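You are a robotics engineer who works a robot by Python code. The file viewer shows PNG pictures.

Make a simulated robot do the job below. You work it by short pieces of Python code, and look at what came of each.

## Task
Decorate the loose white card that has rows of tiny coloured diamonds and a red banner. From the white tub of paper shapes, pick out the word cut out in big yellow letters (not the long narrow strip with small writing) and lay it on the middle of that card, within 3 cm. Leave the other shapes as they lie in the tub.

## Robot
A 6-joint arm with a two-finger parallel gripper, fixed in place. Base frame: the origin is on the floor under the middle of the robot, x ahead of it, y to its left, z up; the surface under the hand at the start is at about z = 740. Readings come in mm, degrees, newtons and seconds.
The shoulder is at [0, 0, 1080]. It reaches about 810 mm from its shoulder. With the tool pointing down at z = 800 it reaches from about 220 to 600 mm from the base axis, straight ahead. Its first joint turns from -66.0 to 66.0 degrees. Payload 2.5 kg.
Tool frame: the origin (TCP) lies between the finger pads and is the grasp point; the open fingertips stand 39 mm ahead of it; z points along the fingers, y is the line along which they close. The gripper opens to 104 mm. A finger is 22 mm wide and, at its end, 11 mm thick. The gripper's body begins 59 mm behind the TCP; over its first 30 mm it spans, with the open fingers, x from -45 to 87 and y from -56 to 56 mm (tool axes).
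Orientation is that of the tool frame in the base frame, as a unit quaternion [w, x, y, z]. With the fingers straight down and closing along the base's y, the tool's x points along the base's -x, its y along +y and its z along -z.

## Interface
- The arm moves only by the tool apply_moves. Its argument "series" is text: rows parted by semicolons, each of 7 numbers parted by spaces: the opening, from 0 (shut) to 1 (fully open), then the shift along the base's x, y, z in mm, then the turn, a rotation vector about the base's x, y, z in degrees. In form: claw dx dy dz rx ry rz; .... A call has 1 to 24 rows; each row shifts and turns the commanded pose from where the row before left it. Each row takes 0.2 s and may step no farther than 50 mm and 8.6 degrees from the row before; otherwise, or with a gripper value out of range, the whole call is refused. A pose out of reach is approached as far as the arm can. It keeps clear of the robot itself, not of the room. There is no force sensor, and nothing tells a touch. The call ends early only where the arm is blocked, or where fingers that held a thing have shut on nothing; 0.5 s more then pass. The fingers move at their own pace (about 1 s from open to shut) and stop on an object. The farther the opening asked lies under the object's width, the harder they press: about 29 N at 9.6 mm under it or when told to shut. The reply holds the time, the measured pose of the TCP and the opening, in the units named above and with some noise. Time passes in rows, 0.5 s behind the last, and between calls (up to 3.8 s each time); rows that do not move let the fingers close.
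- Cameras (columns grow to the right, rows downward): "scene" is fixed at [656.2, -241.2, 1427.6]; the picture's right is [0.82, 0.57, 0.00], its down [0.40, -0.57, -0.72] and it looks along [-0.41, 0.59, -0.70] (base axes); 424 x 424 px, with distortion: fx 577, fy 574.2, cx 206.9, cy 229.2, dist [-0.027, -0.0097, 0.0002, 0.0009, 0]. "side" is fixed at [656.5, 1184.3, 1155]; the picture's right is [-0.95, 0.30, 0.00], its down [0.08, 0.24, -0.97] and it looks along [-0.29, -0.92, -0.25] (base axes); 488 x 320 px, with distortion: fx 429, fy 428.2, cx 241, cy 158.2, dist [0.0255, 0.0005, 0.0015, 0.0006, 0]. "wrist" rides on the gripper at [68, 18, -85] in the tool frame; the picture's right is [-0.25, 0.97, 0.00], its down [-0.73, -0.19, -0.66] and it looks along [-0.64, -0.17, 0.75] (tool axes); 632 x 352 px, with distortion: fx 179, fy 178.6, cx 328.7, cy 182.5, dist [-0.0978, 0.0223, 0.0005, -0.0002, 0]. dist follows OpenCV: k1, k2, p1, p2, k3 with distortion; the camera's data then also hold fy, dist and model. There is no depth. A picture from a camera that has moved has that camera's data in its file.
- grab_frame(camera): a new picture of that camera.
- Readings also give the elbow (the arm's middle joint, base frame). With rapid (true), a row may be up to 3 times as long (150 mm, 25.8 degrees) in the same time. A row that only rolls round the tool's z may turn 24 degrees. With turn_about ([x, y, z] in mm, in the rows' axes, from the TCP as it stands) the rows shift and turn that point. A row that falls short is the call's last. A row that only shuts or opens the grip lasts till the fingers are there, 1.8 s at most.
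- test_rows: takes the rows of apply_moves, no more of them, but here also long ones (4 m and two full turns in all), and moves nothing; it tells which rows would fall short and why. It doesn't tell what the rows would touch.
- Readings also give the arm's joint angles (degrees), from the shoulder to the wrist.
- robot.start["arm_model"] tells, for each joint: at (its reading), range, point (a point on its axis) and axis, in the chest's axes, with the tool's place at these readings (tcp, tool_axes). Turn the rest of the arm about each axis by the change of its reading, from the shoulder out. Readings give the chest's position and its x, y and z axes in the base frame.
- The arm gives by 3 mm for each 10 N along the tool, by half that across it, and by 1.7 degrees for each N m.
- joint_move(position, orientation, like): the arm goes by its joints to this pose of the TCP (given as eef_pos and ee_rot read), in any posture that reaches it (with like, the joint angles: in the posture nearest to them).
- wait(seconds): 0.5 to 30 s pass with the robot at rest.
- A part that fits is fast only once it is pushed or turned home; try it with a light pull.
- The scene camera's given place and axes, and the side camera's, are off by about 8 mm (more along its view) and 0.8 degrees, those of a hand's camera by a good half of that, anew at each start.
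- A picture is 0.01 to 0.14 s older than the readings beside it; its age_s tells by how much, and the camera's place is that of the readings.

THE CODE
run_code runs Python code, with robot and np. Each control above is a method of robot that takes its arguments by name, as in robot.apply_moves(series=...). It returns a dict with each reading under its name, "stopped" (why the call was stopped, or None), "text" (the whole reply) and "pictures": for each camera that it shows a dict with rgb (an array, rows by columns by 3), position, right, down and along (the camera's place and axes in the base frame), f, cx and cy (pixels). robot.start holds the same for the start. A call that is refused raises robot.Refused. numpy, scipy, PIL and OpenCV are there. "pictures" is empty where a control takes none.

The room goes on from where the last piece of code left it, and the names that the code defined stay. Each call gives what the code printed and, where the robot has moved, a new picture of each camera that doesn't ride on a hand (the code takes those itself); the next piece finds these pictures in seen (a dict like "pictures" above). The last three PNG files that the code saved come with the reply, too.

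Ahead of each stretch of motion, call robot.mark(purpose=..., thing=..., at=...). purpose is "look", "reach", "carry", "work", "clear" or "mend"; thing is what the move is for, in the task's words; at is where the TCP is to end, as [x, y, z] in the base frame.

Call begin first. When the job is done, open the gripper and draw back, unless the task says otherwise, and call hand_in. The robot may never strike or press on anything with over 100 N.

Request:
begin()

```text
The code runs in /workdir/runs/start0.
clock: 0.0
eef_pos: [327.1, -45.7, 1044.0]
ee_rot: [0.001, -0.001, 1.0, 0.001]
gripper_width: 104.2
joint angles: [7.9, 12.7, 0.0, 115.1, -16.3, 60.8, -24.4]
elbow: [97.4, -13.4, 1394.2]
chest position: [0.7, -0.5, 1079.1]
chest axes: [[1.0, -0.0002, 0.0], [0.0002, 1.0, 0.0], [0.0, 0.0, 1.0]]
at 0 s; pictures: scene, side
```

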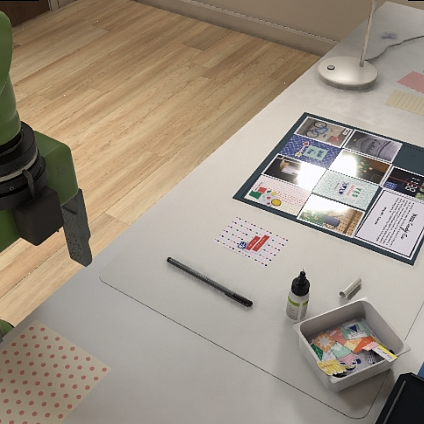

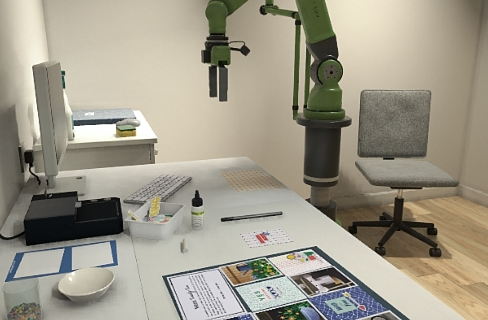

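```python
import cv2, json
from PIL import Image
print(robot.start.keys())
print(robot.start['arm_model'])
P={}
for c in ['scene','side','wrist']:
    r=robot.grab_frame(camera=c)
    P[c]=r['pictures'][c]
    print({k:v for k,v in P[c].items() if k!='rgb'})
def crop(p,box,s,name):
    im=Image.fromarray(p['rgb']).crop(box)
    im=im.resize((int(im.width*s),int(im.height*s)),Image.BICUBIC); im.save(name)
crop(P['scene'],(280,280,424,410),7,'a.png')
crop(P['side'],(100,170,310,270),5,'b.png')
crop(P['wrist'],(0,0,632,352),2,'c.png')
```

```text
dict_keys(['stopped', 'text', 'clock', 'eef_pos', 'ee_rot', 'gripper_width', 'joint angles', 'elbow', 'chest position', 'chest axes', 'pictures', 'arm_model'])
{'at': [7.92, 12.74, 0.0, 115.14, -16.27, 60.84, -24.37], 'range': [[-64.0, 64.0], [-84.0, 118.0], [0.0, 0.0], [2.0, 147.0], [-164.0, 164.0], [-164.0, 164.0], [-172.0, 172.0]], 'point': [[0.0, 0.0, -115.0], [0.0, 0.0, 0.0], [21.6, -3.0, 96.6], [98.5, -13.7, 315.8], [182.7, -25.4, 284.4], [326.2, -45.4, 171.7], [326.3, -45.3, 107.7]], 'axis': [[0.0, 0.0, -1.0], [0.1378, 0.9905, 0.0], [0.0, 0.0, 0.0], [0.1378, 0.9905, 0.0], [0.7818, -0.1088, -0.614], [0.3581, 0.7894, -0.4986], [0.0021, 0.0011, -1.0]], 'slides': [False, False, False, False, False, False, False], 'tcp': [326.6, -45.2, -36.8], 'tool_axes': [[-1.0, -0.0003, -0.0021], [-0.0003, 1.0, 0.0011], [0.0021, 0.0011, -1.0]]}
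{'position': array([ 656.2, -241.2, 1427.6]), 'right': array([0.8194, 0.5732, 0.    ]), 'down': array([ 0.3989, -0.5702, -0.7181]), 'along': array([-0.4117,  0.5884, -0.6959]), 'f': 577.0, 'cx': 206.9, 'cy': 229.2, 'fy': 574.2, 'dist': array([-0.027 , -0.0097,  0.0002,  0.0009,  0.    ]), 'model': 'radial', 'age_s': 0.016}
{'position': array([ 656.5, 1184.3, 1155. ]), 'right': array([-0.9538,  0.3004,  0.    ]), 'down': array([ 0.0759,  0.2411, -0.9675]), 'along': array([-0.2906, -0.9229, -0.2527]), 'f': 429.0, 'cx': 241.0, 'cy': 158.2, 'fy': 428.2, 'dist': array([0.0255, 0.0005, 0.0015, 0.0006, 0.    ]), 'model': 'radial', 'age_s': 0.025}
{'position': array([ 257.5,  -27.6, 1127.4]), 'right': array([0.2539, 0.9672, 0.0022]), 'down': array([ 0.7283, -0.1927,  0.6576]), 'along': array([ 0.6364, -0.1654, -0.7533]), 'f': 179.0, 'cx': 328.7, 'cy': 182.5, 'fy': 178.6, 'dist': array([-0.0978,  0.0223,  0.0005, -0.0002,  0.    ]), 'model': 'radial', 'age_s': 0.038}
at 0 s; pictures: a.png, b.png, c.png
```

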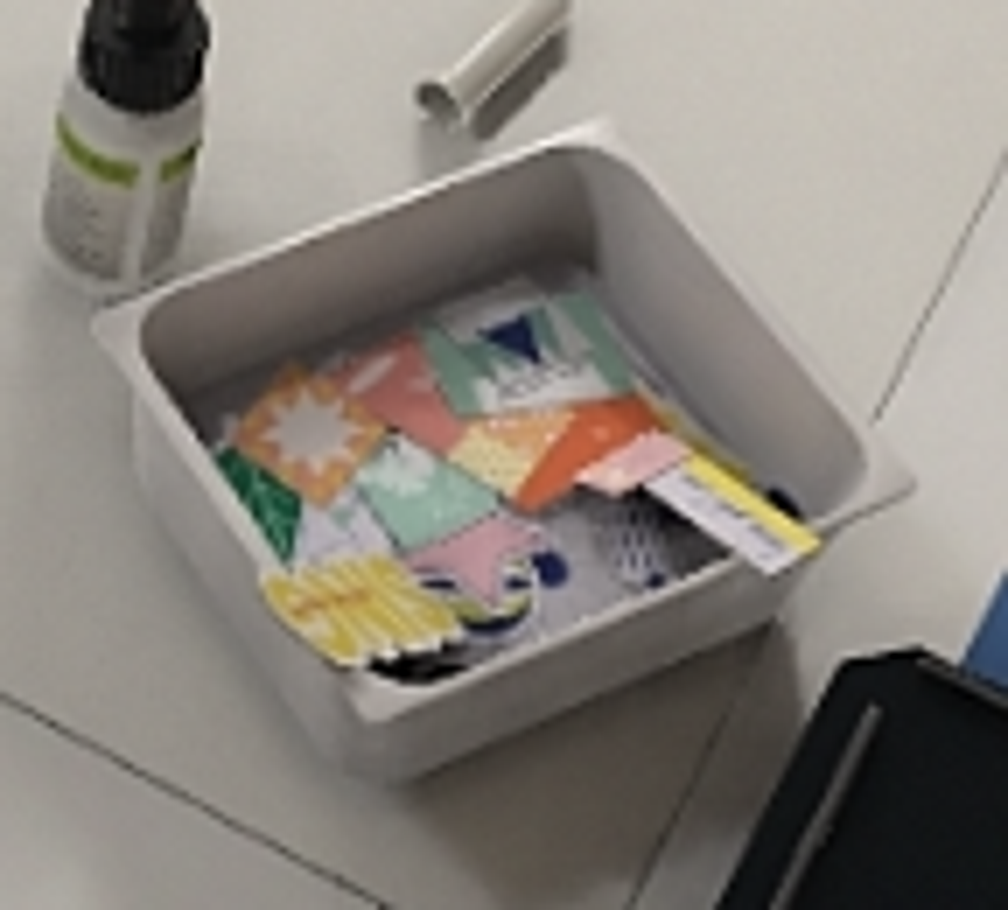

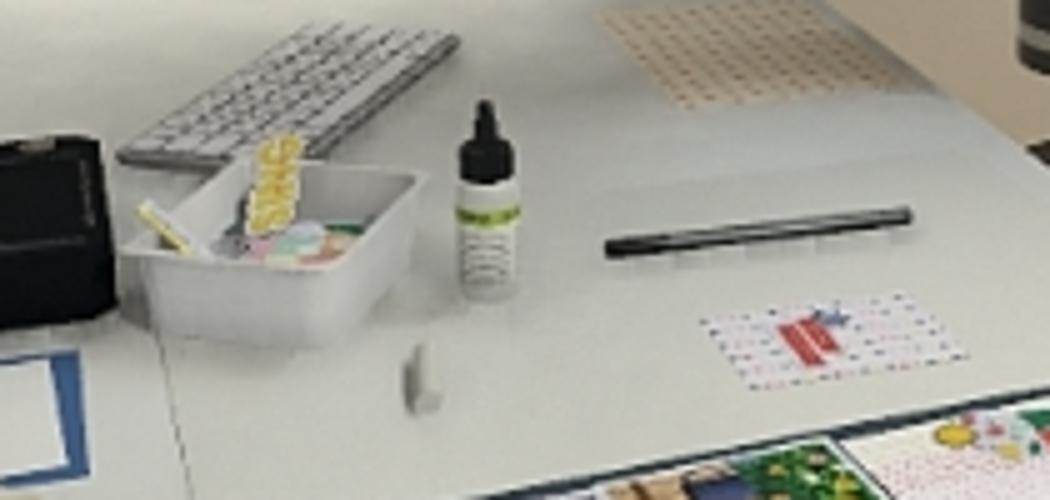

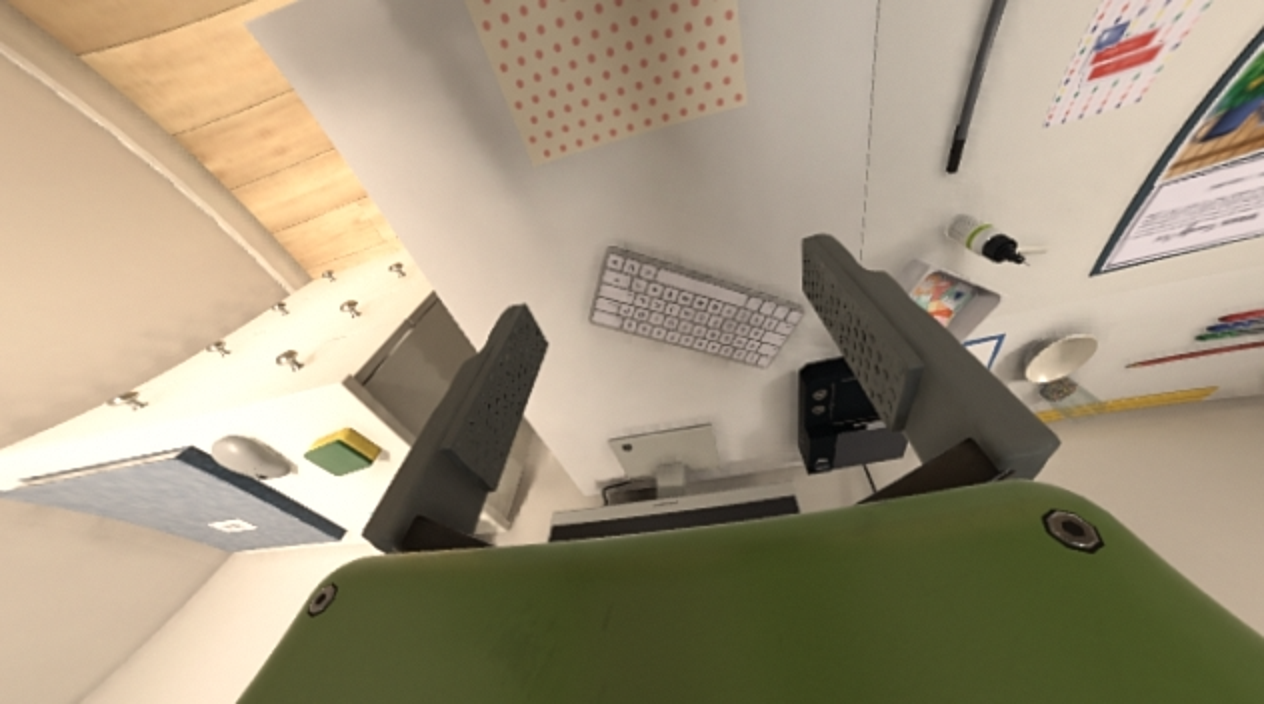

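```python
def avg(c,n=8):
    ps=[robot.grab_frame(camera=c)['pictures'][c] for i in range(n)]
    p=dict(ps[-1]); p['rgb']=np.mean([q['rgb'].astype(float) for q in ps],0).round().astype(np.uint8)
    for k in ['position','right','down','along']: p[k]=np.mean([q[k] for q in ps],0)
    return p
for c in P: P[c]=avg(c)
from PIL import ImageDraw
def crop(p,box,s,name,step=10,pts=None):
    im=Image.fromarray(p['rgb']).crop(box)
    im=im.resize((int(im.width*s),int(im.height*s)),Image.BICUBIC)
    d=ImageDraw.Draw(im)
    for x in range((box[0]//step+1)*step,box[2],step):
        X=(x-box[0]+.5)*s; d.line([(X,0),(X,8)],fill='red'); d.text((X+2,8),str(x),fill='red')
    for y in range((box[1]//step+1)*step,box[3],step):
        Y=(y-box[1]+.5)*s; d.line([(0,Y),(8,Y)],fill='red'); d.text((10,Y-4),str(y),fill='red')
    if pts is not None:
        for q in pts:
            X=(q[0]-box[0]+.5)*s;Y=(q[1]-box[1]+.5)*s; d.ellipse([X-3,Y-3,X+3,Y+3],outline='blue',fill='cyan')
    im.save(name)
def K(p): return np.array([[p['f'],0,p['cx']],[0,p['fy'],p['cy']],[0,0,1]])
def RM(p): return np.array([p['right'],p['down'],p['along']])
def ray(p,uv):
    n=cv2.undistortPointsIter(np.array([[uv]],float),K(p),p['dist'],None,None,(3,100,1e-9))[0,0]
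    d=RM(p).T@np.array([n[0],n[1],1]); return d/np.linalg.norm(d)
def onz(p,uv,z):
    d=ray(p,uv); return p['position']+d*(z-p['position'][2])/d[2]
def proj(p,X):
    X=np.atleast_2d(X).astype(float); c=(X-p['position'])@RM(p).T
    return cv2.projectPoints(c,np.zeros(3),np.zeros(3),K(p),p['dist'])[0][:,0]
def tri(obs):
    A=np.zeros((3,3));b=np.zeros(3)
    for p,uv in obs:
        d=ray(p,uv);M=np.eye(3)-np.outer(d,d);A+=M;b+=M@p['position']
    X=np.linalg.solve(A,b)
    return X.round(1),[ (proj(p,X)[0]-uv).round(1) for p,uv in obs]
crop(P['scene'],(290,325,370,405),12,'a.png',5)
crop(P['side'],(120,185,190,245),14,'b.png',5)
crop(P['scene'],(205,205,305,275),10,'c.png',5)
```

```text
at 0 s; pictures: a.png, b.png, c.png
```

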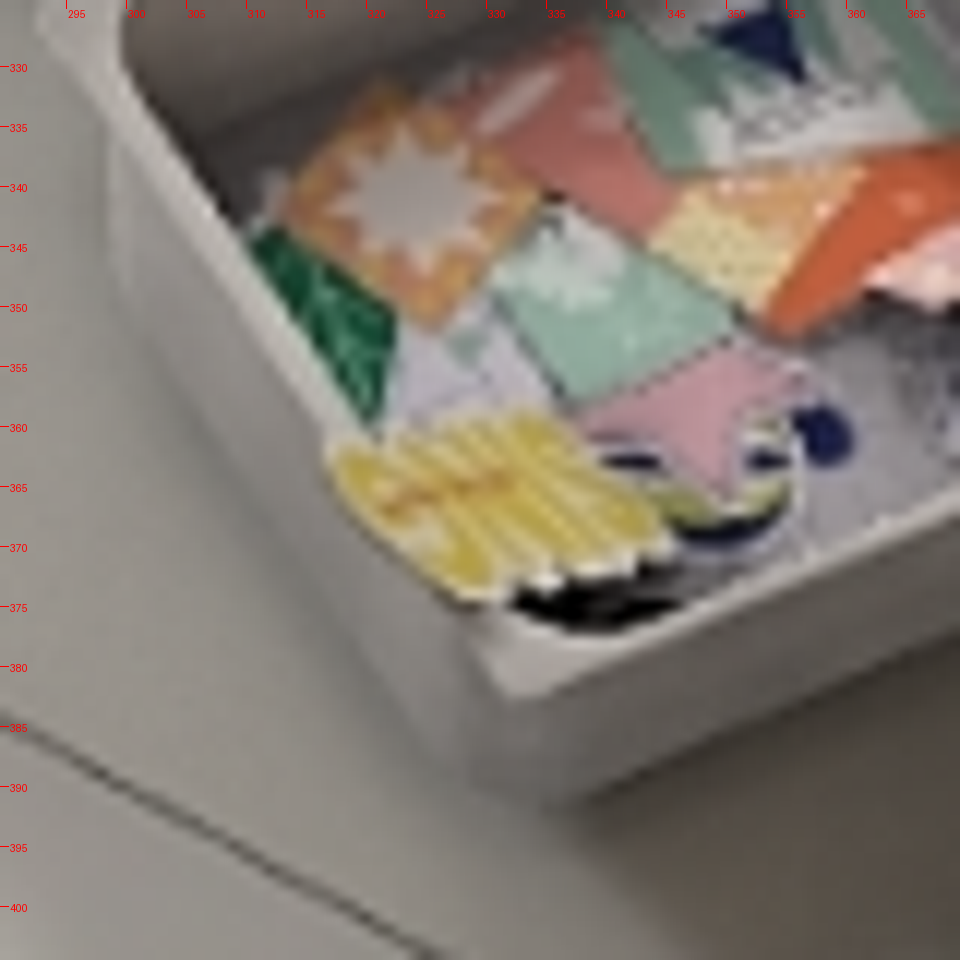

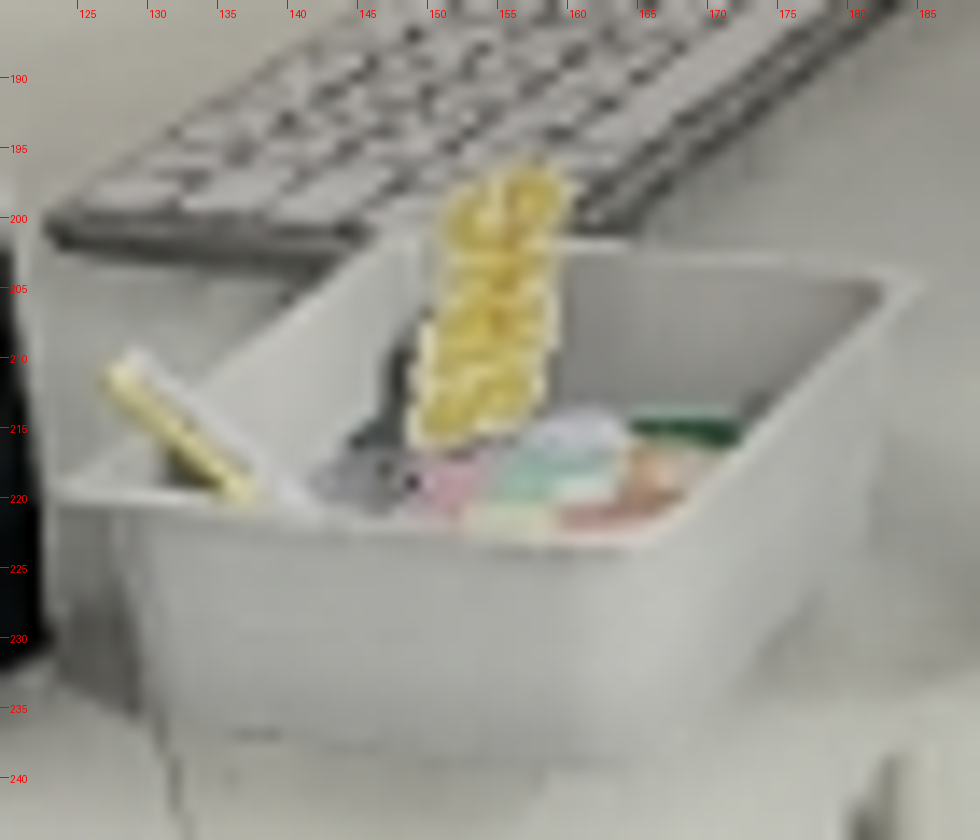

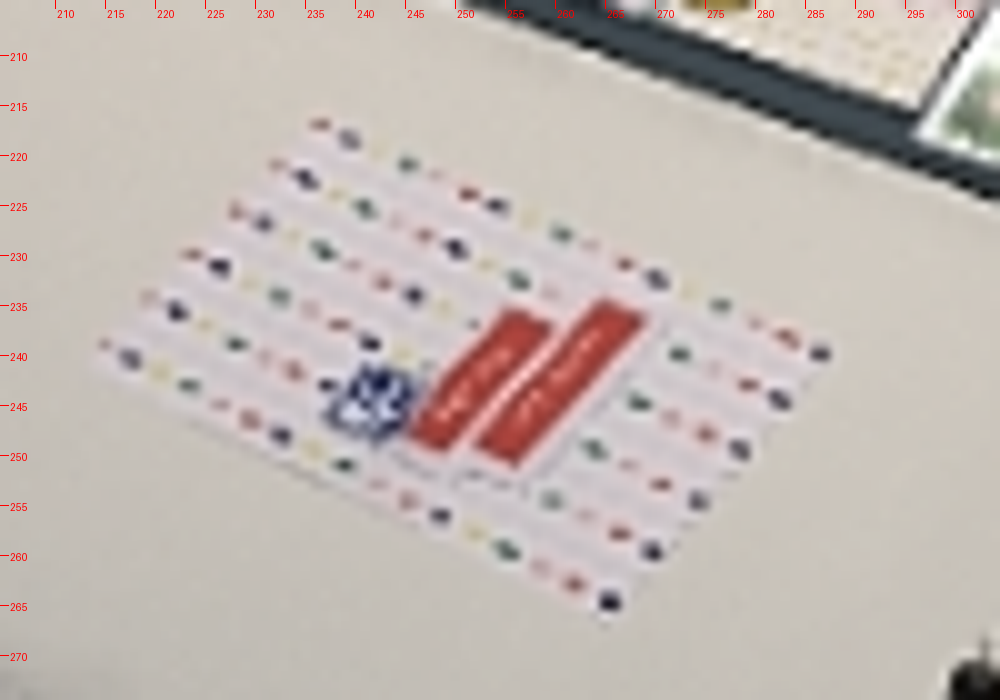

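```python
S,D,W=P['scene'],P['side'],P['wrist']
pts={'tub(-x,-y)':((292.8,325.5),(185.5,204.2)),
'tub(+x,-y)':((332.5,383),(146.5,200.5)),
'tub(+x,+y)':((410.5,348.5),(122.5,219.5)),
'tub(-x,+y)':((366,296.5),(166,224)),
'wordtop -x':((316,361.5),(160.5,196)),
'wordtop +x':((328.5,375),(151.5,198)),
'wordbot -x':((335,358.5),(158,214.5)),
'wordbot +x':((346,370),(148.5,216.5)),
'glue tip':((302.5,271),(196.5,190)),
'pen l':((167,259),(282.3,212.6)),
'pen r':((252,304.5),(220.5,219.3)),
'card1':((213,239.5),(281,227.5)),
'card2':((265.5,267),(239,233)),
'card3':((289,239.3),(249.5,248)),
'card4':((236,215),(294.5,241.3)),
}
for k,(a,b) in pts.items():
    print(k,tri([(S,a),(D,b)]),onz(S,a,740).round(),onz(D,b,740).round())
crop(D,(210,200,310,260),10,'a.png',5)
crop(W,(430,0,632,180),5,'b.png',10)
crop(S,(150,230,424,424),4,'c.png',10)
```

```text
tub(-x,-y) (array([486.3, 211.8, 785.9]), [array([2.8, 2.4]), array([ 1.9, -0.8])]) [469. 246. 740.] [471.  95. 740.]
tub(+x,-y) (array([572.3, 161.7, 787.2]), [array([4.5, 3.1]), array([ 2.7, -0.7])]) [559. 192. 740.] [569.  33. 740.]
tub(+x,+y) (array([633.9, 268.1, 786.8]), [array([4.8, 2.5]), array([ 3.1, -0.5])]) [625. 306. 740.] [639. 153. 740.]
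tub(-x,+y) (array([547.5, 317.2, 785.4]), [array([3.1, 2.1]), array([ 2.4, -0.8])]) [534. 358. 740.] [540. 213. 740.]
wordtop -x (array([540.8, 170.8, 798.4]), [array([3. , 2.2]), array([ 1.8, -0.6])]) [525. 210. 740.] [527.   8. 740.]
wordtop +x (array([562.1, 165.4, 793.5]), [array([3.2, 2.3]), array([ 1.9, -0.5])]) [549. 200. 740.] [554.  17. 740.]
wordbot -x (array([553.3, 210.7, 766.4]), [array([2.8, 2. ]), array([ 1.8, -0.5])]) [544. 229. 740.] [551. 147. 740.]
wordbot +x (array([573.9, 205.6, 762.1]), [array([3.8, 2.6]), array([ 2.4, -0.6])]) [565. 221. 740.] [575. 153. 740.]
glue tip (array([467.8, 262.8, 837.6]), [array([3.2, 2.9]), array([ 2.3, -1.1])]) [429. 349. 740.] [419. -13. 740.]
pen l (array([245. , 239.2, 746.2]), [array([1.5, 2. ]), array([ 1.3, -1. ])]) [236. 246. 740.] [245. 230. 740.]
pen r (array([406.8, 238. , 747.3]), [array([2.2, 2.1]), array([ 1.7, -0.9])]) [399. 245. 740.] [408. 225. 740.]
card1 (array([280.7, 319.1, 744.3]), [array([2. , 2.5]), array([ 1.9, -1.3])]) [272. 326. 740.] [284. 316. 740.]
card2 (array([383.5, 317.6, 743. ]), [array([2.3, 2.4]), array([ 2. , -1.1])]) [377. 322. 740.] [388. 316. 740.]
card3 (array([383.7, 394.4, 742.3]), [array([2.4, 2.4]), array([ 2.3, -1.3])]) [377. 399. 740.] [389. 394. 740.]
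card4 (array([279. , 392.8, 742.8]), [array([2.1, 2.7]), array([ 2.2, -1.6])]) [271. 399. 740.] [284. 393. 740.]
at 0 s; pictures: a.png, b.png, c.png
```

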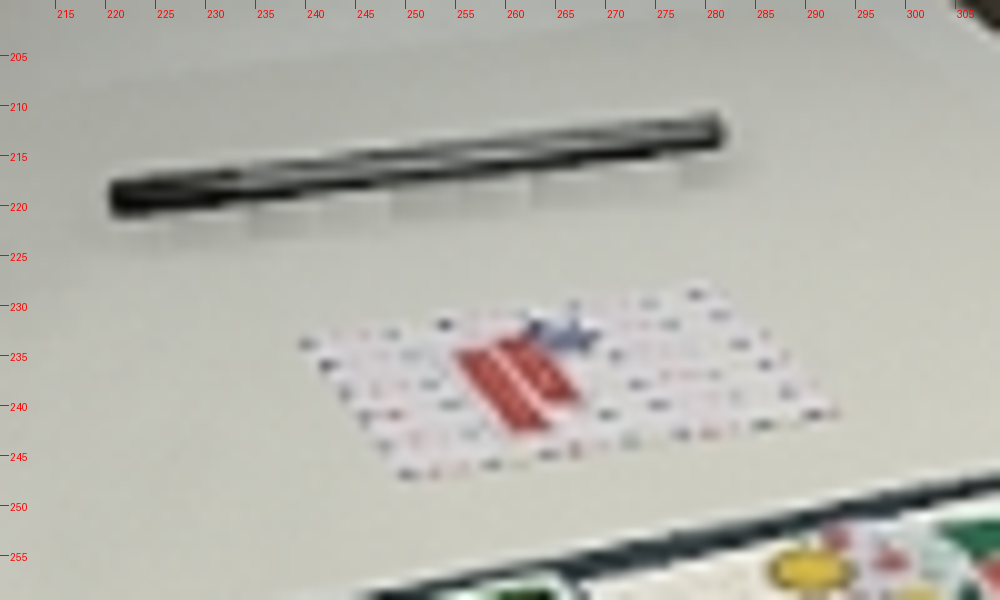

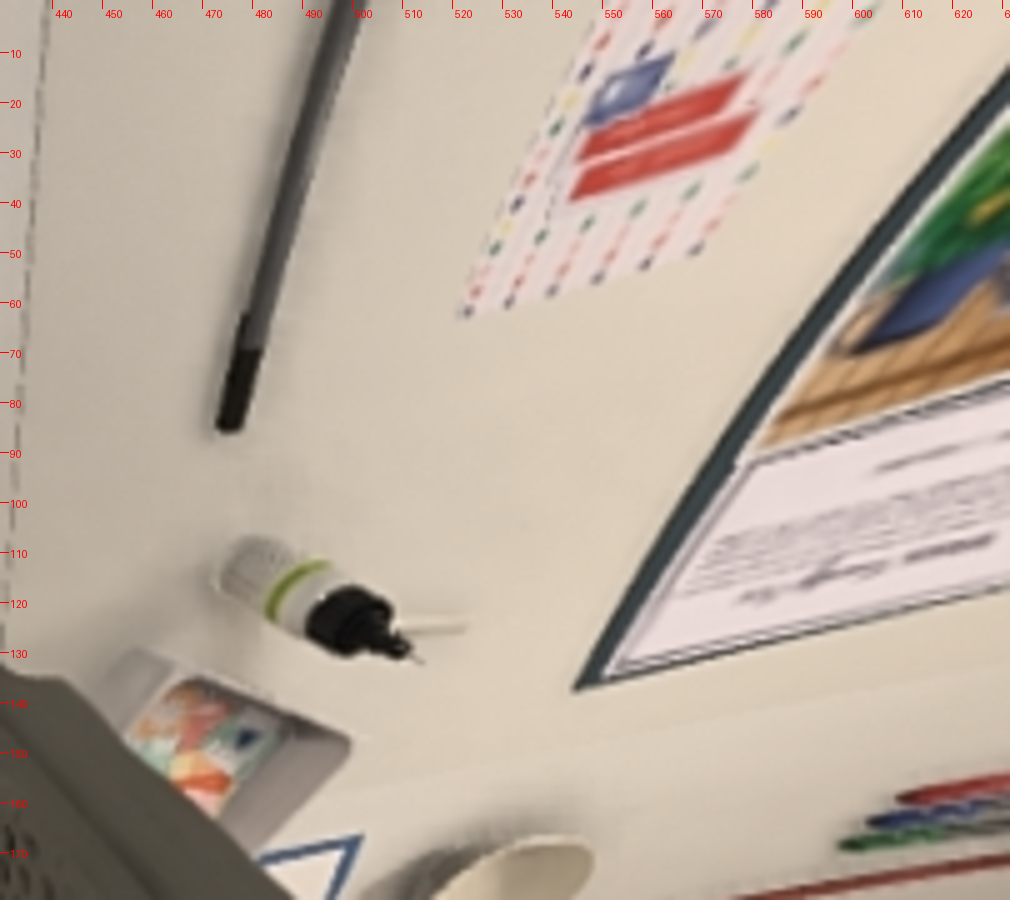

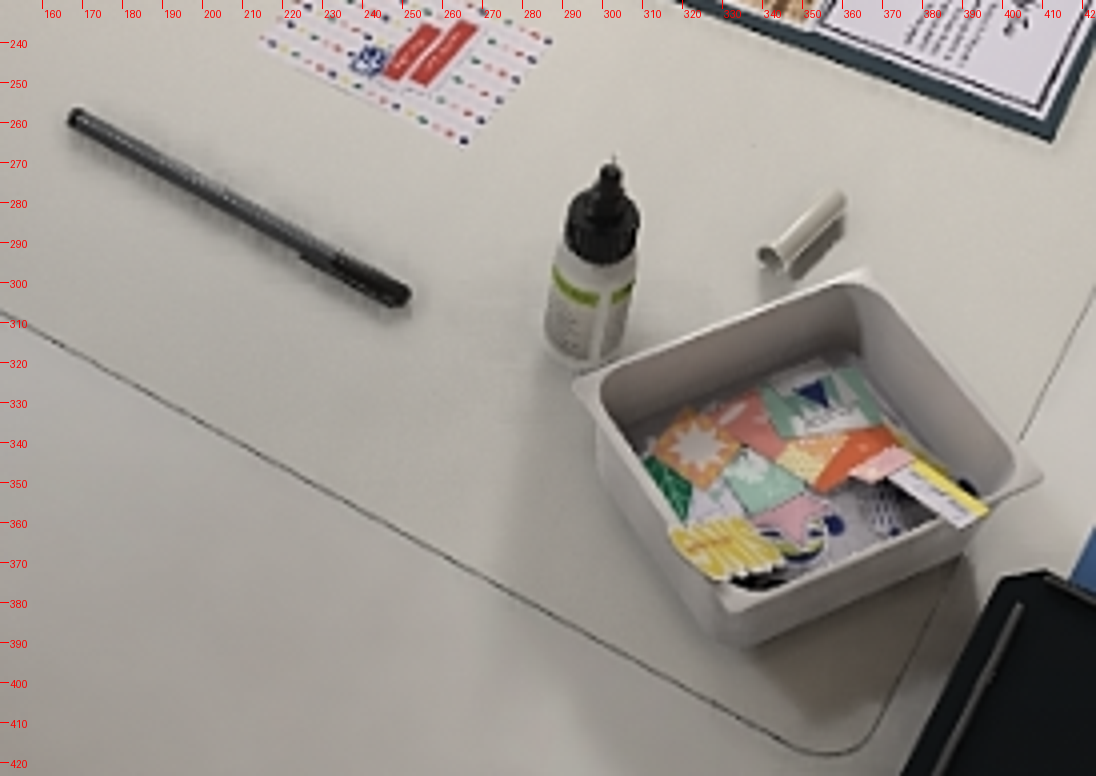

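```python
from scipy.spatial.transform import Rotation as Ro, Slerp
def q2R(q): return Ro.from_quat([q[1],q[2],q[3],q[0]])
def toolR(head,pitch,roll=0):
    a=np.radians(head);p=np.radians(pitch)
    z=np.array([np.cos(a)*np.cos(p),np.sin(a)*np.cos(p),-np.sin(p)]); x=np.array([-np.sin(a),np.cos(a),0]); y=np.cross(z,x)
    return Ro.from_matrix(np.c_[x,y,z])*Ro.from_rotvec([0,0,np.radians(roll)])
cmd={'p':np.array(robot.start['eef_pos'],float),'R':q2R(robot.start['ee_rot']),'g':1.0}
def rows(poses):
    p,R=cmd['p'],cmd['R'];out=[]
    for (g,p1,R1) in poses:
        d=p1-p; r=(R1*R.inv()).as_rotvec(degrees=True)
        out.append(' '.join('%.3f'%v for v in [g,*d,*r])); p,R=p1,R1
    return '; '.join(out)
def path(p1,R1,g1,n,ctrl=(),ease=True):
    from math import comb
    C=[cmd['p'],*[np.array(c,float) for c in ctrl],np.array(p1,float)];m=len(C)-1
    sl=Slerp([0,1],Ro.concatenate([cmd['R'],R1]));out=[]
    for i in range(1,n+1):
        t=i/n; s=(0.35*t+0.65*(3*t*t-2*t**3)) if ease else t; s=min(s,1)
        p=sum(comb(m,k)*s**k*(1-s)**(m-k)*C[k] for k in range(m+1))
        out.append((cmd['g']+(g1-cmd['g'])*s,p,sl(s)))
    return out
def go(poses):
    r=robot.apply_moves(series=rows(poses))
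    cmd['g'],cmd['p'],cmd['R']=poses[-1]
    print(r['text']); print('err',(np.array(r['eef_pos'])-cmd['p']).round(1),(q2R(r['ee_rot'])*cmd['R'].inv()).as_rotvec(degrees=True).round(2))
    return r
Rg=toolR(60,38); zt=Rg.as_matrix()[:,2]
top=np.array([551,168,796.]); pg=top-31*zt; pre=pg-70*zt
print(pg,pre)
ps=path(pre,Rg,0.3,14,ctrl=[pre-110*zt])
print(robot.test_rows(series=rows(ps+[(0.3,pg,Rg),(0,pg+[-20,-30,90],Rg),(0,np.array([331,290,850.]),toolR(80,42)),(0,np.array([331,310,795.]),toolR(80,42))]))['text'])
crop(S,(0,120,130,350),4,'a.png',10)
crop(D,(180,0,280,120),8,'b.png',10)
crop(W,(170,100,550,290),3.5,'c.png',10)
```

```text
[538.78583332 146.84444274 815.08550574] [511.20545694  99.07382956 858.18180901]
every row is in reach
at 0 s; pictures: scene, side, a.png, b.png, c.png
```

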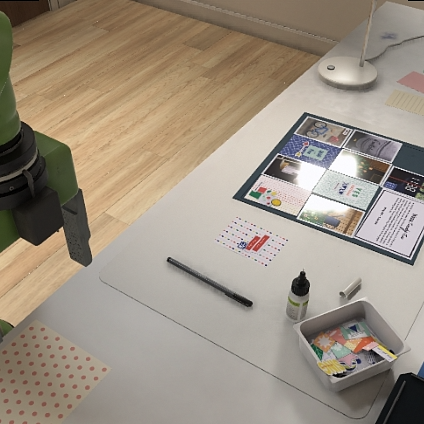

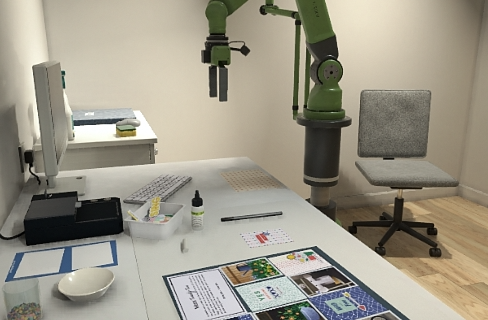

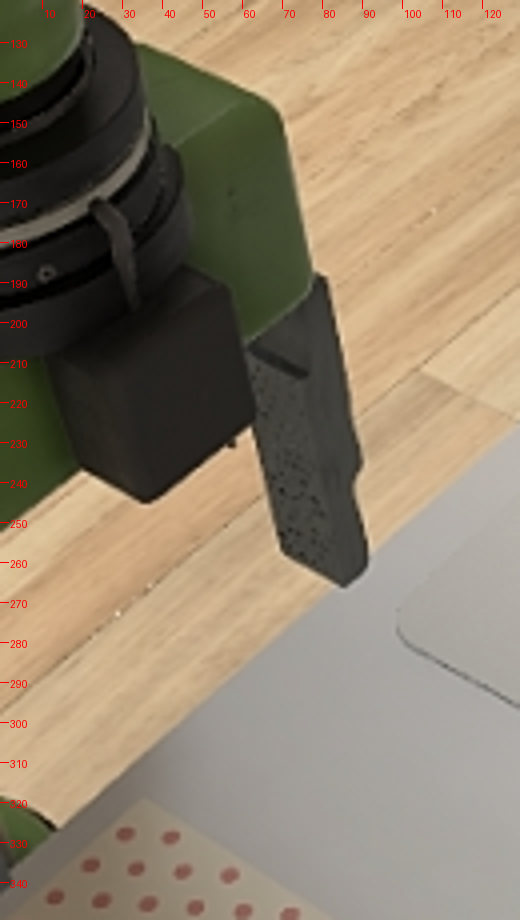

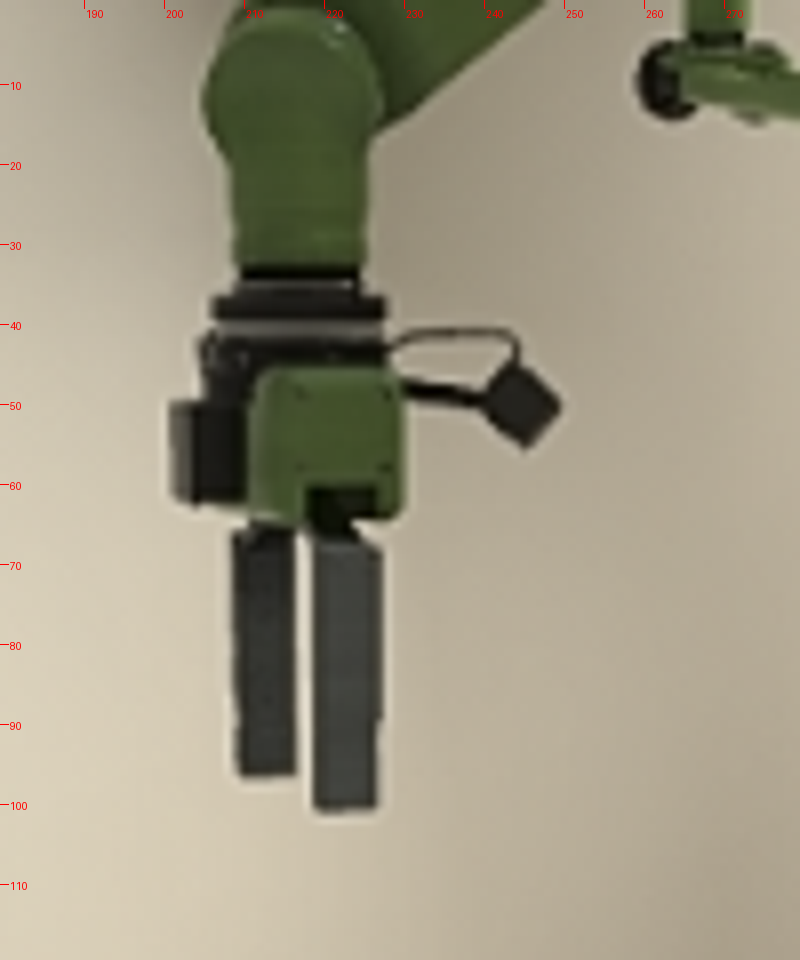

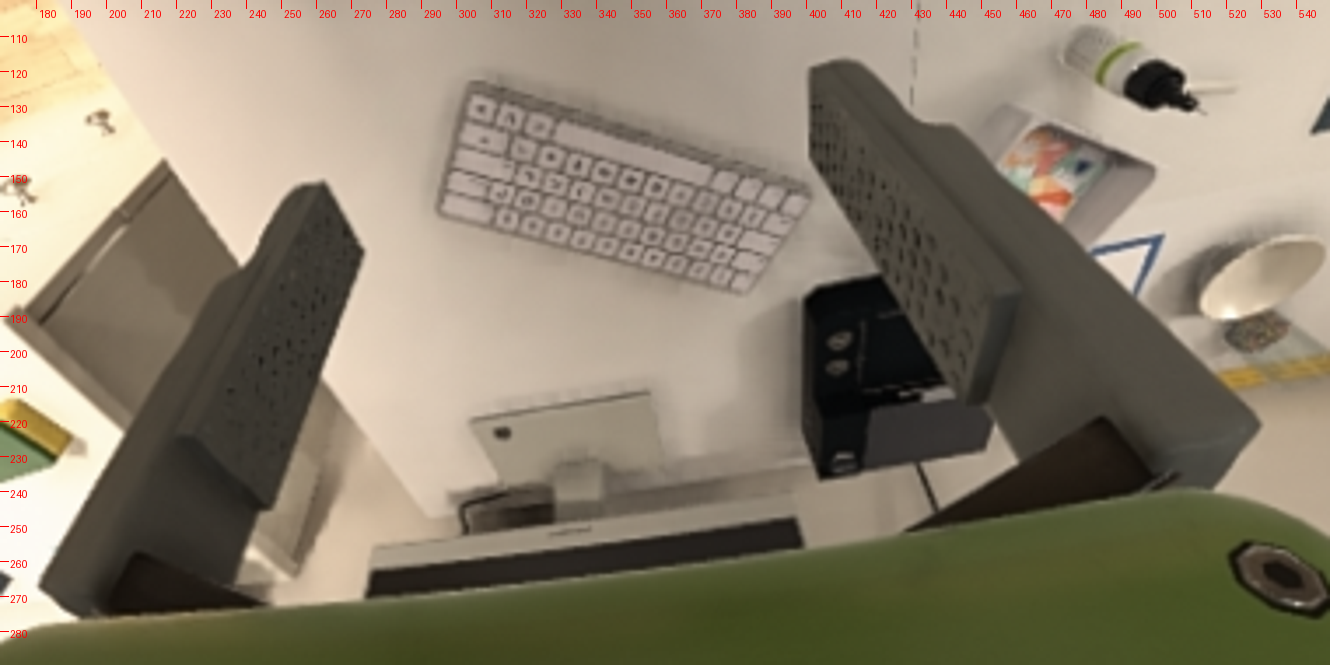

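```python
r0=robot.grab_frame(camera='wrist'); print(r0.keys())
p0=np.array(robot.start['eef_pos']);R0=q2R(robot.start['ee_rot'])
for t in [(11,52,39),(-11,52,39),(11,-52,39),(-11,-52,39),(11,63,39),(-11,63,39),(11,-63,39)]:
    X=p0+R0.apply(t); print(t,proj(W,X).round(1),proj(S,X).round(1),proj(D,X).round(1))
for uv in [(510,239),(180,278),(545,255),(160,290)]:
    for z in [-59,-65]:
        print(uv,R0.inv().apply(onz(W,uv,p0[2]-z)-p0).round(1))
print(R0.inv().apply(tri([(S,(69,147)),(D,(212,46))])[0]-p0))
print(R0.inv().apply(tri([(S,(77,190)),(D,(212,64))])[0]-p0))
print(R0.inv().apply(tri([(S,(91.5,260)),(D,(218.5,101))])[0]-p0))
print('keyboard',[onz(W,uv,750).round() for uv in [(304,123),(402,153),(383,184),(294,161)]])
print('box',[onz(W,uv,z).round() for uv,z in [((399,186),790),((404,236),810)]], onz(S,(400,375),790))
```

```text
dict_keys(['stopped', 'text', 'taken', 'pictures'])
(11, 52, 39) [[395.5 120.2]] [[ 71.  255.5]] [[230.8 100.6]]
(-11, 52, 39) [[396.4 146.5]] [[ 87.1 264.7]] [[223.3 100.8]]
(11, -52, 39) [[262.5 152.3]] [[-10.2 324. ]] [[221.3  96.7]]
(-11, -52, 39) [[274.5 173.1]] [[  6.2 335.5]] [[214.4  96.9]]
(11, 63, 39) [[411.  116.8]] [[ 78.7 249. ]] [[231.9 101. ]]
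(-11, 63, 39) [[410.5 143.6]] [[ 94.6 258. ]] [[224.4 101.3]]
(11, -63, 39) [[250.6 155.5]] [[-19.8 332.2]] [[220.4  96.3]]
(510, 239) [ 14.6  57.8 -58.9]
(510, 239) [ 28.   48.1 -65. ]
(180, 278) [ 15.2 -57.3 -59.1]
(180, 278) [ 28.5 -38.7 -65.1]
(545, 255) [ -1.4  75.2 -58.8]
(545, 255) [ 16.   61.2 -64.9]
(160, 290) [  4.  -81.6 -59.2]
(160, 290) [ 20.1 -57.  -65.2]
[ -36.01360546   41.25953232 -115.54592686]
[-35.22131234  42.1668242  -68.44551186]
[-20.93773949  53.58861313  34.84912635]
keyboard [array([ 395., -119.,  750.]), array([528.,  91., 750.]), array([621.,  38., 750.]), array([ 483., -177.,  750.])]
box [array([601.,  71., 790.]), array([817.,  84., 810.])] [631.04847287 219.82031209 790.        ]
at 0 s; pictures: none, as the robot has not moved
```

```python
nt=Rg.as_matrix()[:,1]
A=pg-70*zt+40*nt
robot.mark(purpose='reach',thing='the word in big yellow letters',at=[float(v) for v in pg.round()])
ps=path(A,Rg,0.3,12,ctrl=[A-70*zt+50*nt])
rA=go(ps)
WA=avg('wrist');SA=avg('scene');DA=avg('side')
crop(WA,(0,0,632,352),2,'a.png',20)
print(proj(WA,top))
u,v=proj(WA,top)[0].astype(int)
crop(WA,(u-50,v-70,u+90,v+50),8,'b.png',5)
crop(SA,(200,280,424,424),5,'c.png',10)
```

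```text
clock: 2.8
eef_pos: [523.1, 120.5, 888.9]
ee_rot: [0.111, 0.233, 0.869, 0.422]
gripper_width: 31.2
joint angles: [2.8, 56.0, 0.0, 95.4, 77.9, 51.8, -66.1]
elbow: [288.7, -14.0, 1245.3]
joints allow a turn about the tool's z of: [240.0, -100.0]
chest position: [0.7, -0.5, 1079.1]
chest axes: [[1.0, 0.0, 0.0], [0.0, 1.0, 0.0], [0.0, 0.0, 1.0]]
err [-0.4  0.1 -0.8] [-0.11  0.31  0.09]
[[294.73028835 127.37102539]]
at 3 s; pictures: scene, side, a.png, b.png, c.png
```

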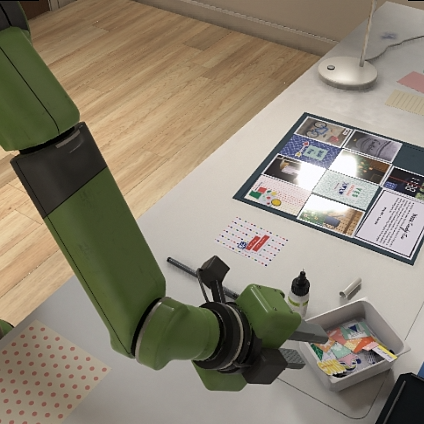

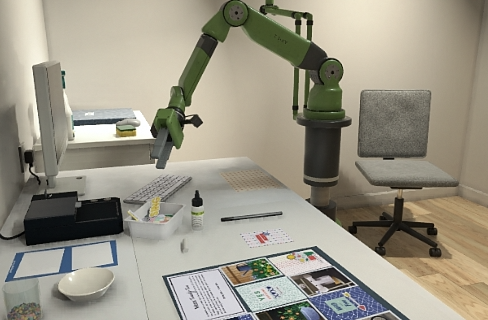

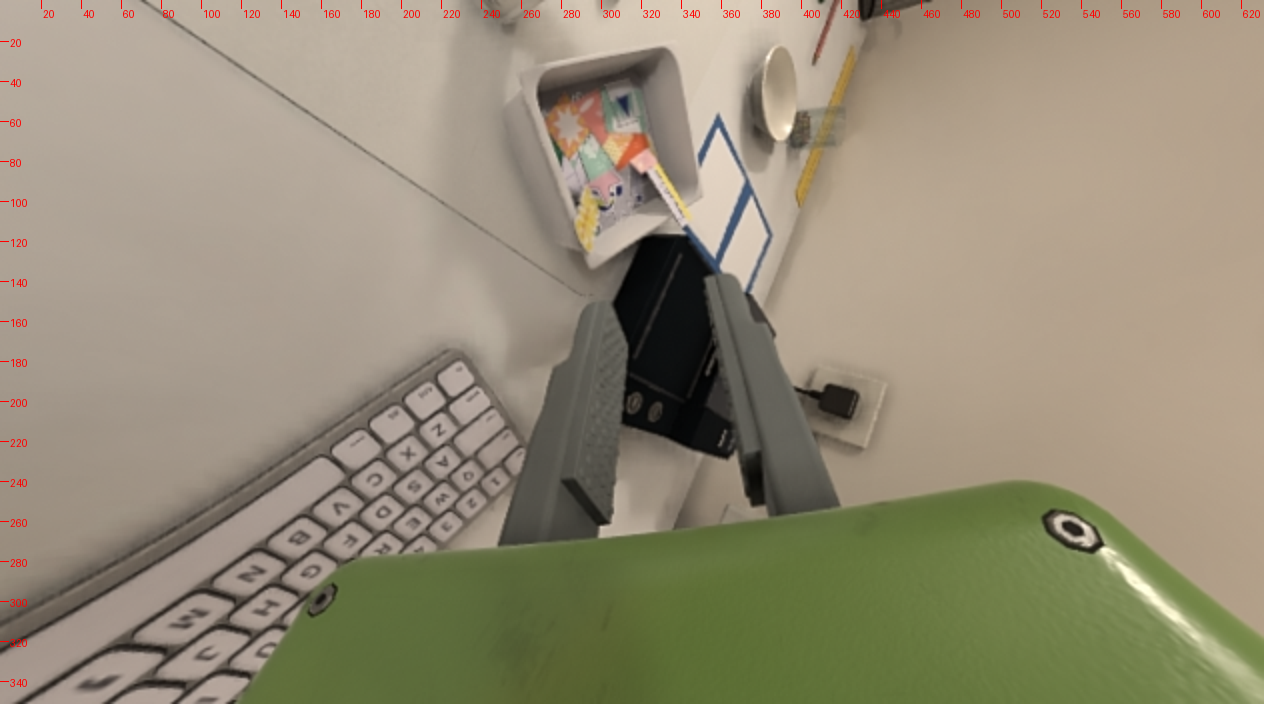

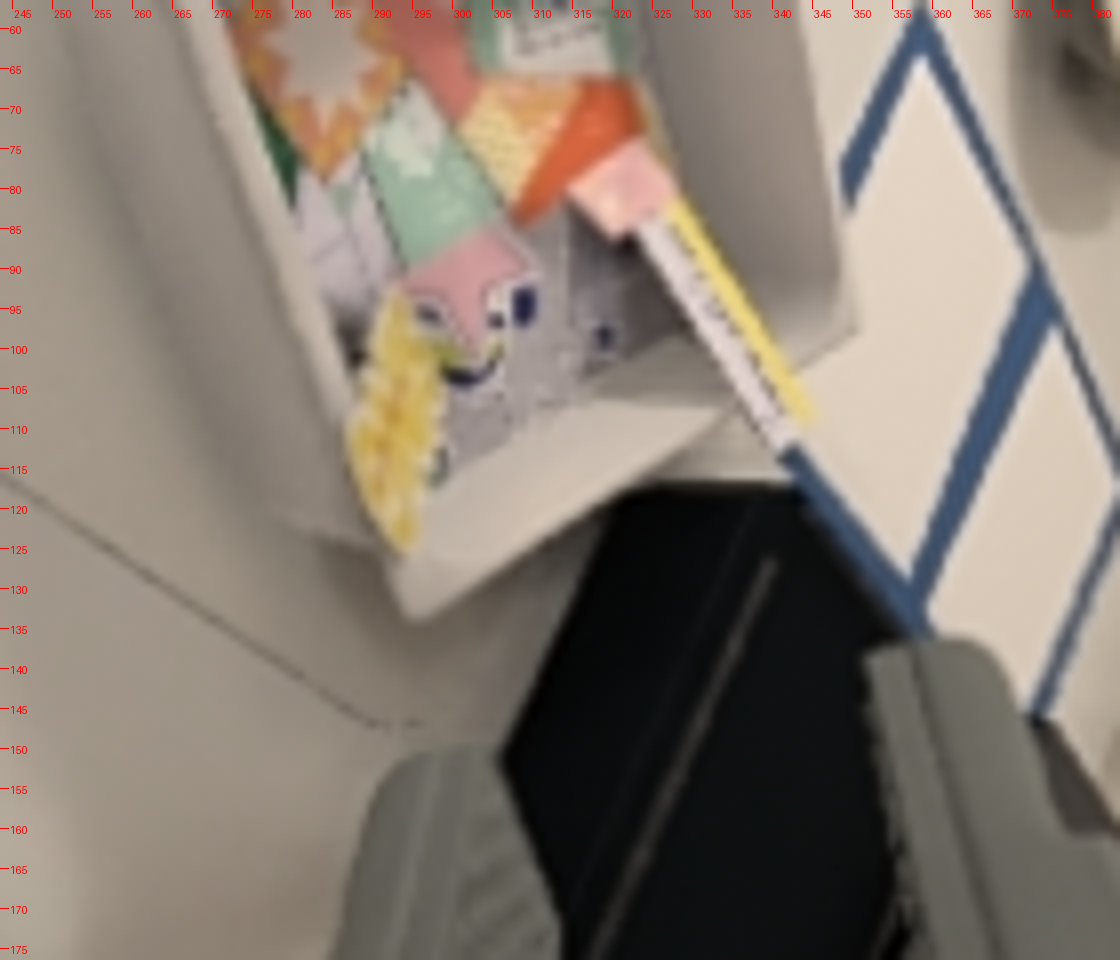

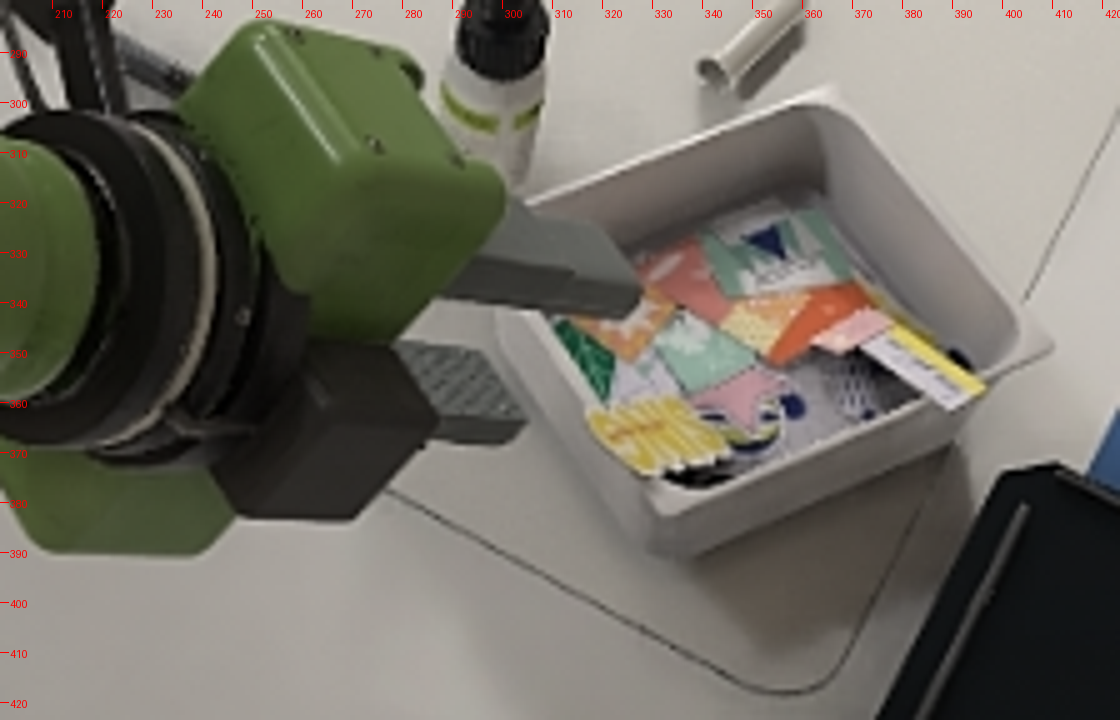

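```python
crop(WA,(245,10,395,150),7,'a.png',5)
crop(DA,(135,130,195,180),16,'b.png',5)
crop(SA,(280,310,345,380),14,'c.png',5)
pA=np.array(rA['eef_pos']);RA=q2R(rA['ee_rot'])
for t in [(11,15.6,39),(-11,15.6,39),(11,-15.6,39),(-11,-15.6,39),(11,26.6,39),(-11,26.6,39),(11,-26.6,39),(-11,-26.6,39)]:
    X=pA+RA.apply(t); print(t,proj(WA,X).round(1),proj(S,X).round(1),proj(D,X).round(1))
for w,p,R in [(W,p0,R0),(WA,pA,RA)]:
    print(R.inv().apply(w['position']-p).round(2),(RM(w)@R.as_matrix()).round(4))
```

```text
(11, 15.6, 39) [[346.5 129.8]] [[318.7 329.4]] [[163.3 163.5]]
(-11, 15.6, 39) [[351.7 154.7]] [[329.3 343.7]] [[154.9 163. ]]
(11, -15.6, 39) [[305.8 139.5]] [[302.1 347.3]] [[166.7 170.9]]
(-11, -15.6, 39) [[314.5 162.7]] [[312.1 361.8]] [[158.5 170.4]]
(11, 26.6, 39) [[361.4 126.4]] [[324.7 323. ]] [[162.  160.8]]
(-11, 26.6, 39) [[365.3 151.8]] [[335.5 337.2]] [[153.5 160.3]]
(11, -26.6, 39) [[292.2 142.9]] [[296.3 353.5]] [[167.9 173.4]]
(-11, -26.6, 39) [[302.  165.4]] [[306.2 368. ]] [[159.7 172.9]]
[ 69.4   18.41 -83.5 ] [[-2.558e-01  9.667e-01  2.000e-04]
 [-7.292e-01 -1.928e-01 -6.565e-01]
 [-6.346e-01 -1.682e-01  7.542e-01]]
[ 68.34  16.89 -83.48] [[-0.2506  0.9681 -0.0016]
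 [-0.7294 -0.1899 -0.6573]
 [-0.6365 -0.1637  0.7536]]
at 3 s; pictures: a.png, b.png, c.png
```

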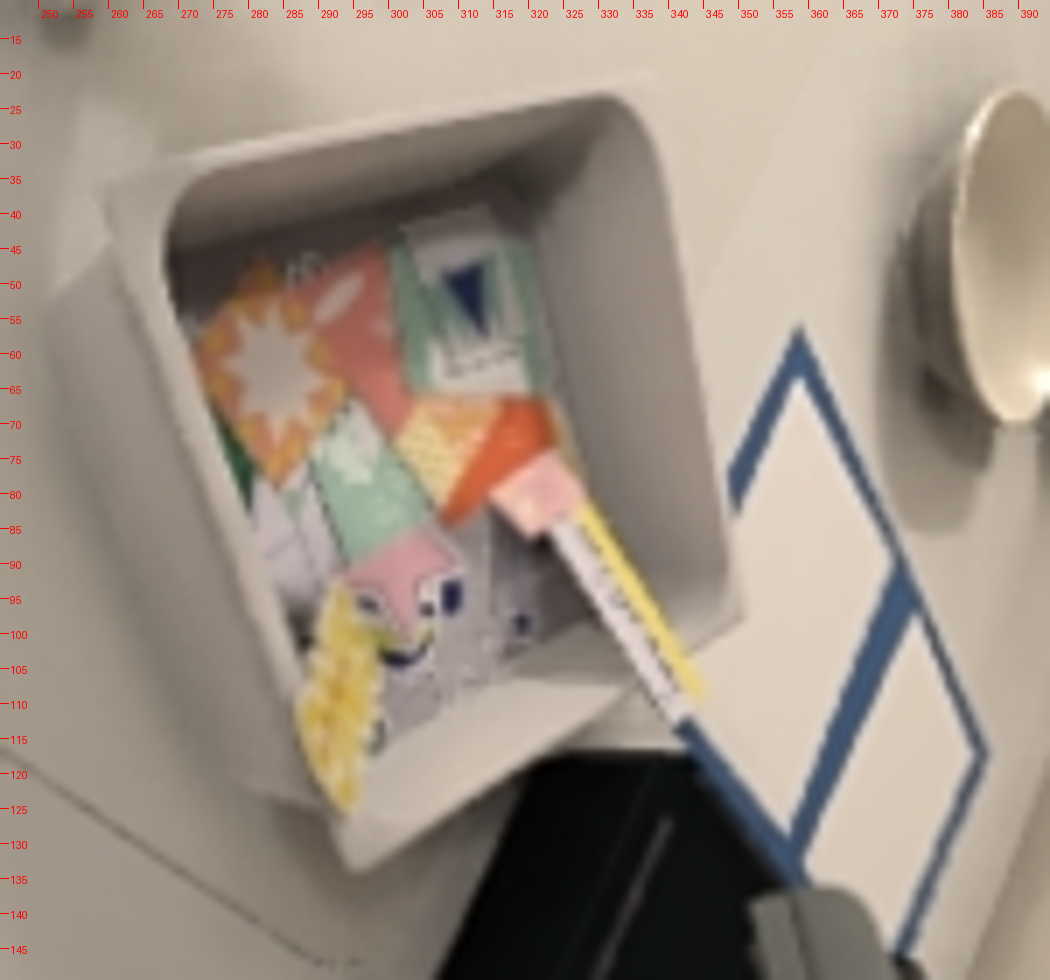

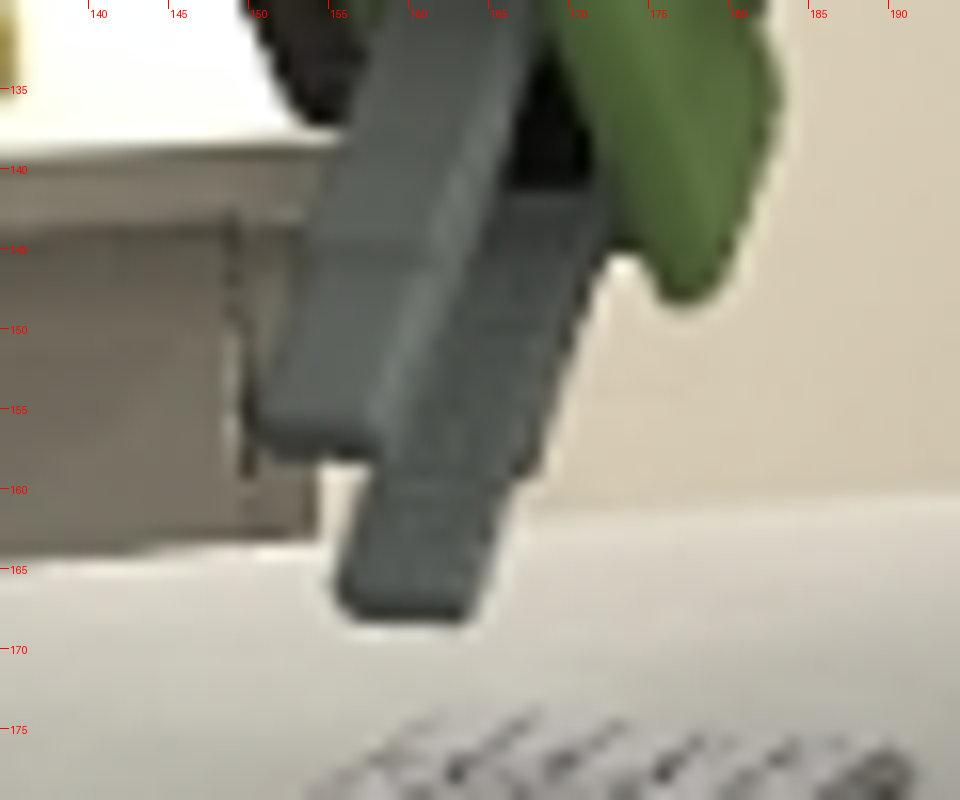

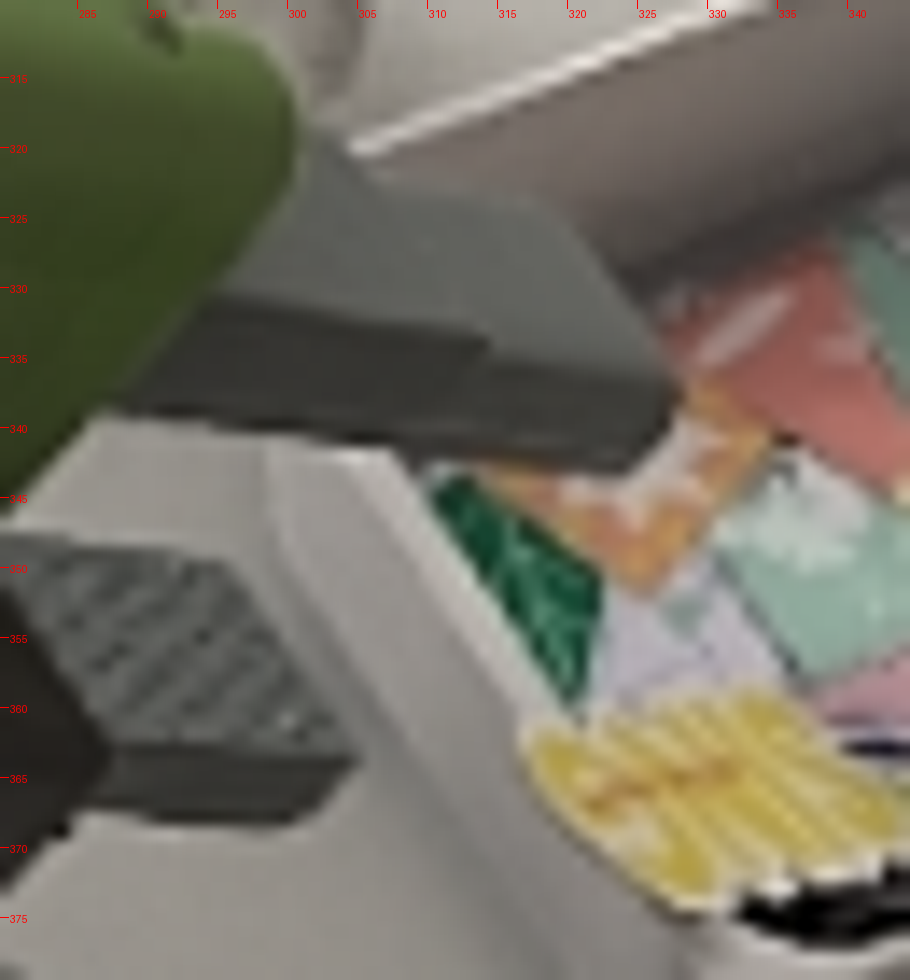

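```python
crop(S,(285,285,420,400),8,'a.png',5)
crop(D,(0,165,200,300),6,'b.png',10)
crop(WA,(200,125,400,275),6,'c.png',10)
```

```text
at 3 s; pictures: a.png, b.png, c.png
```

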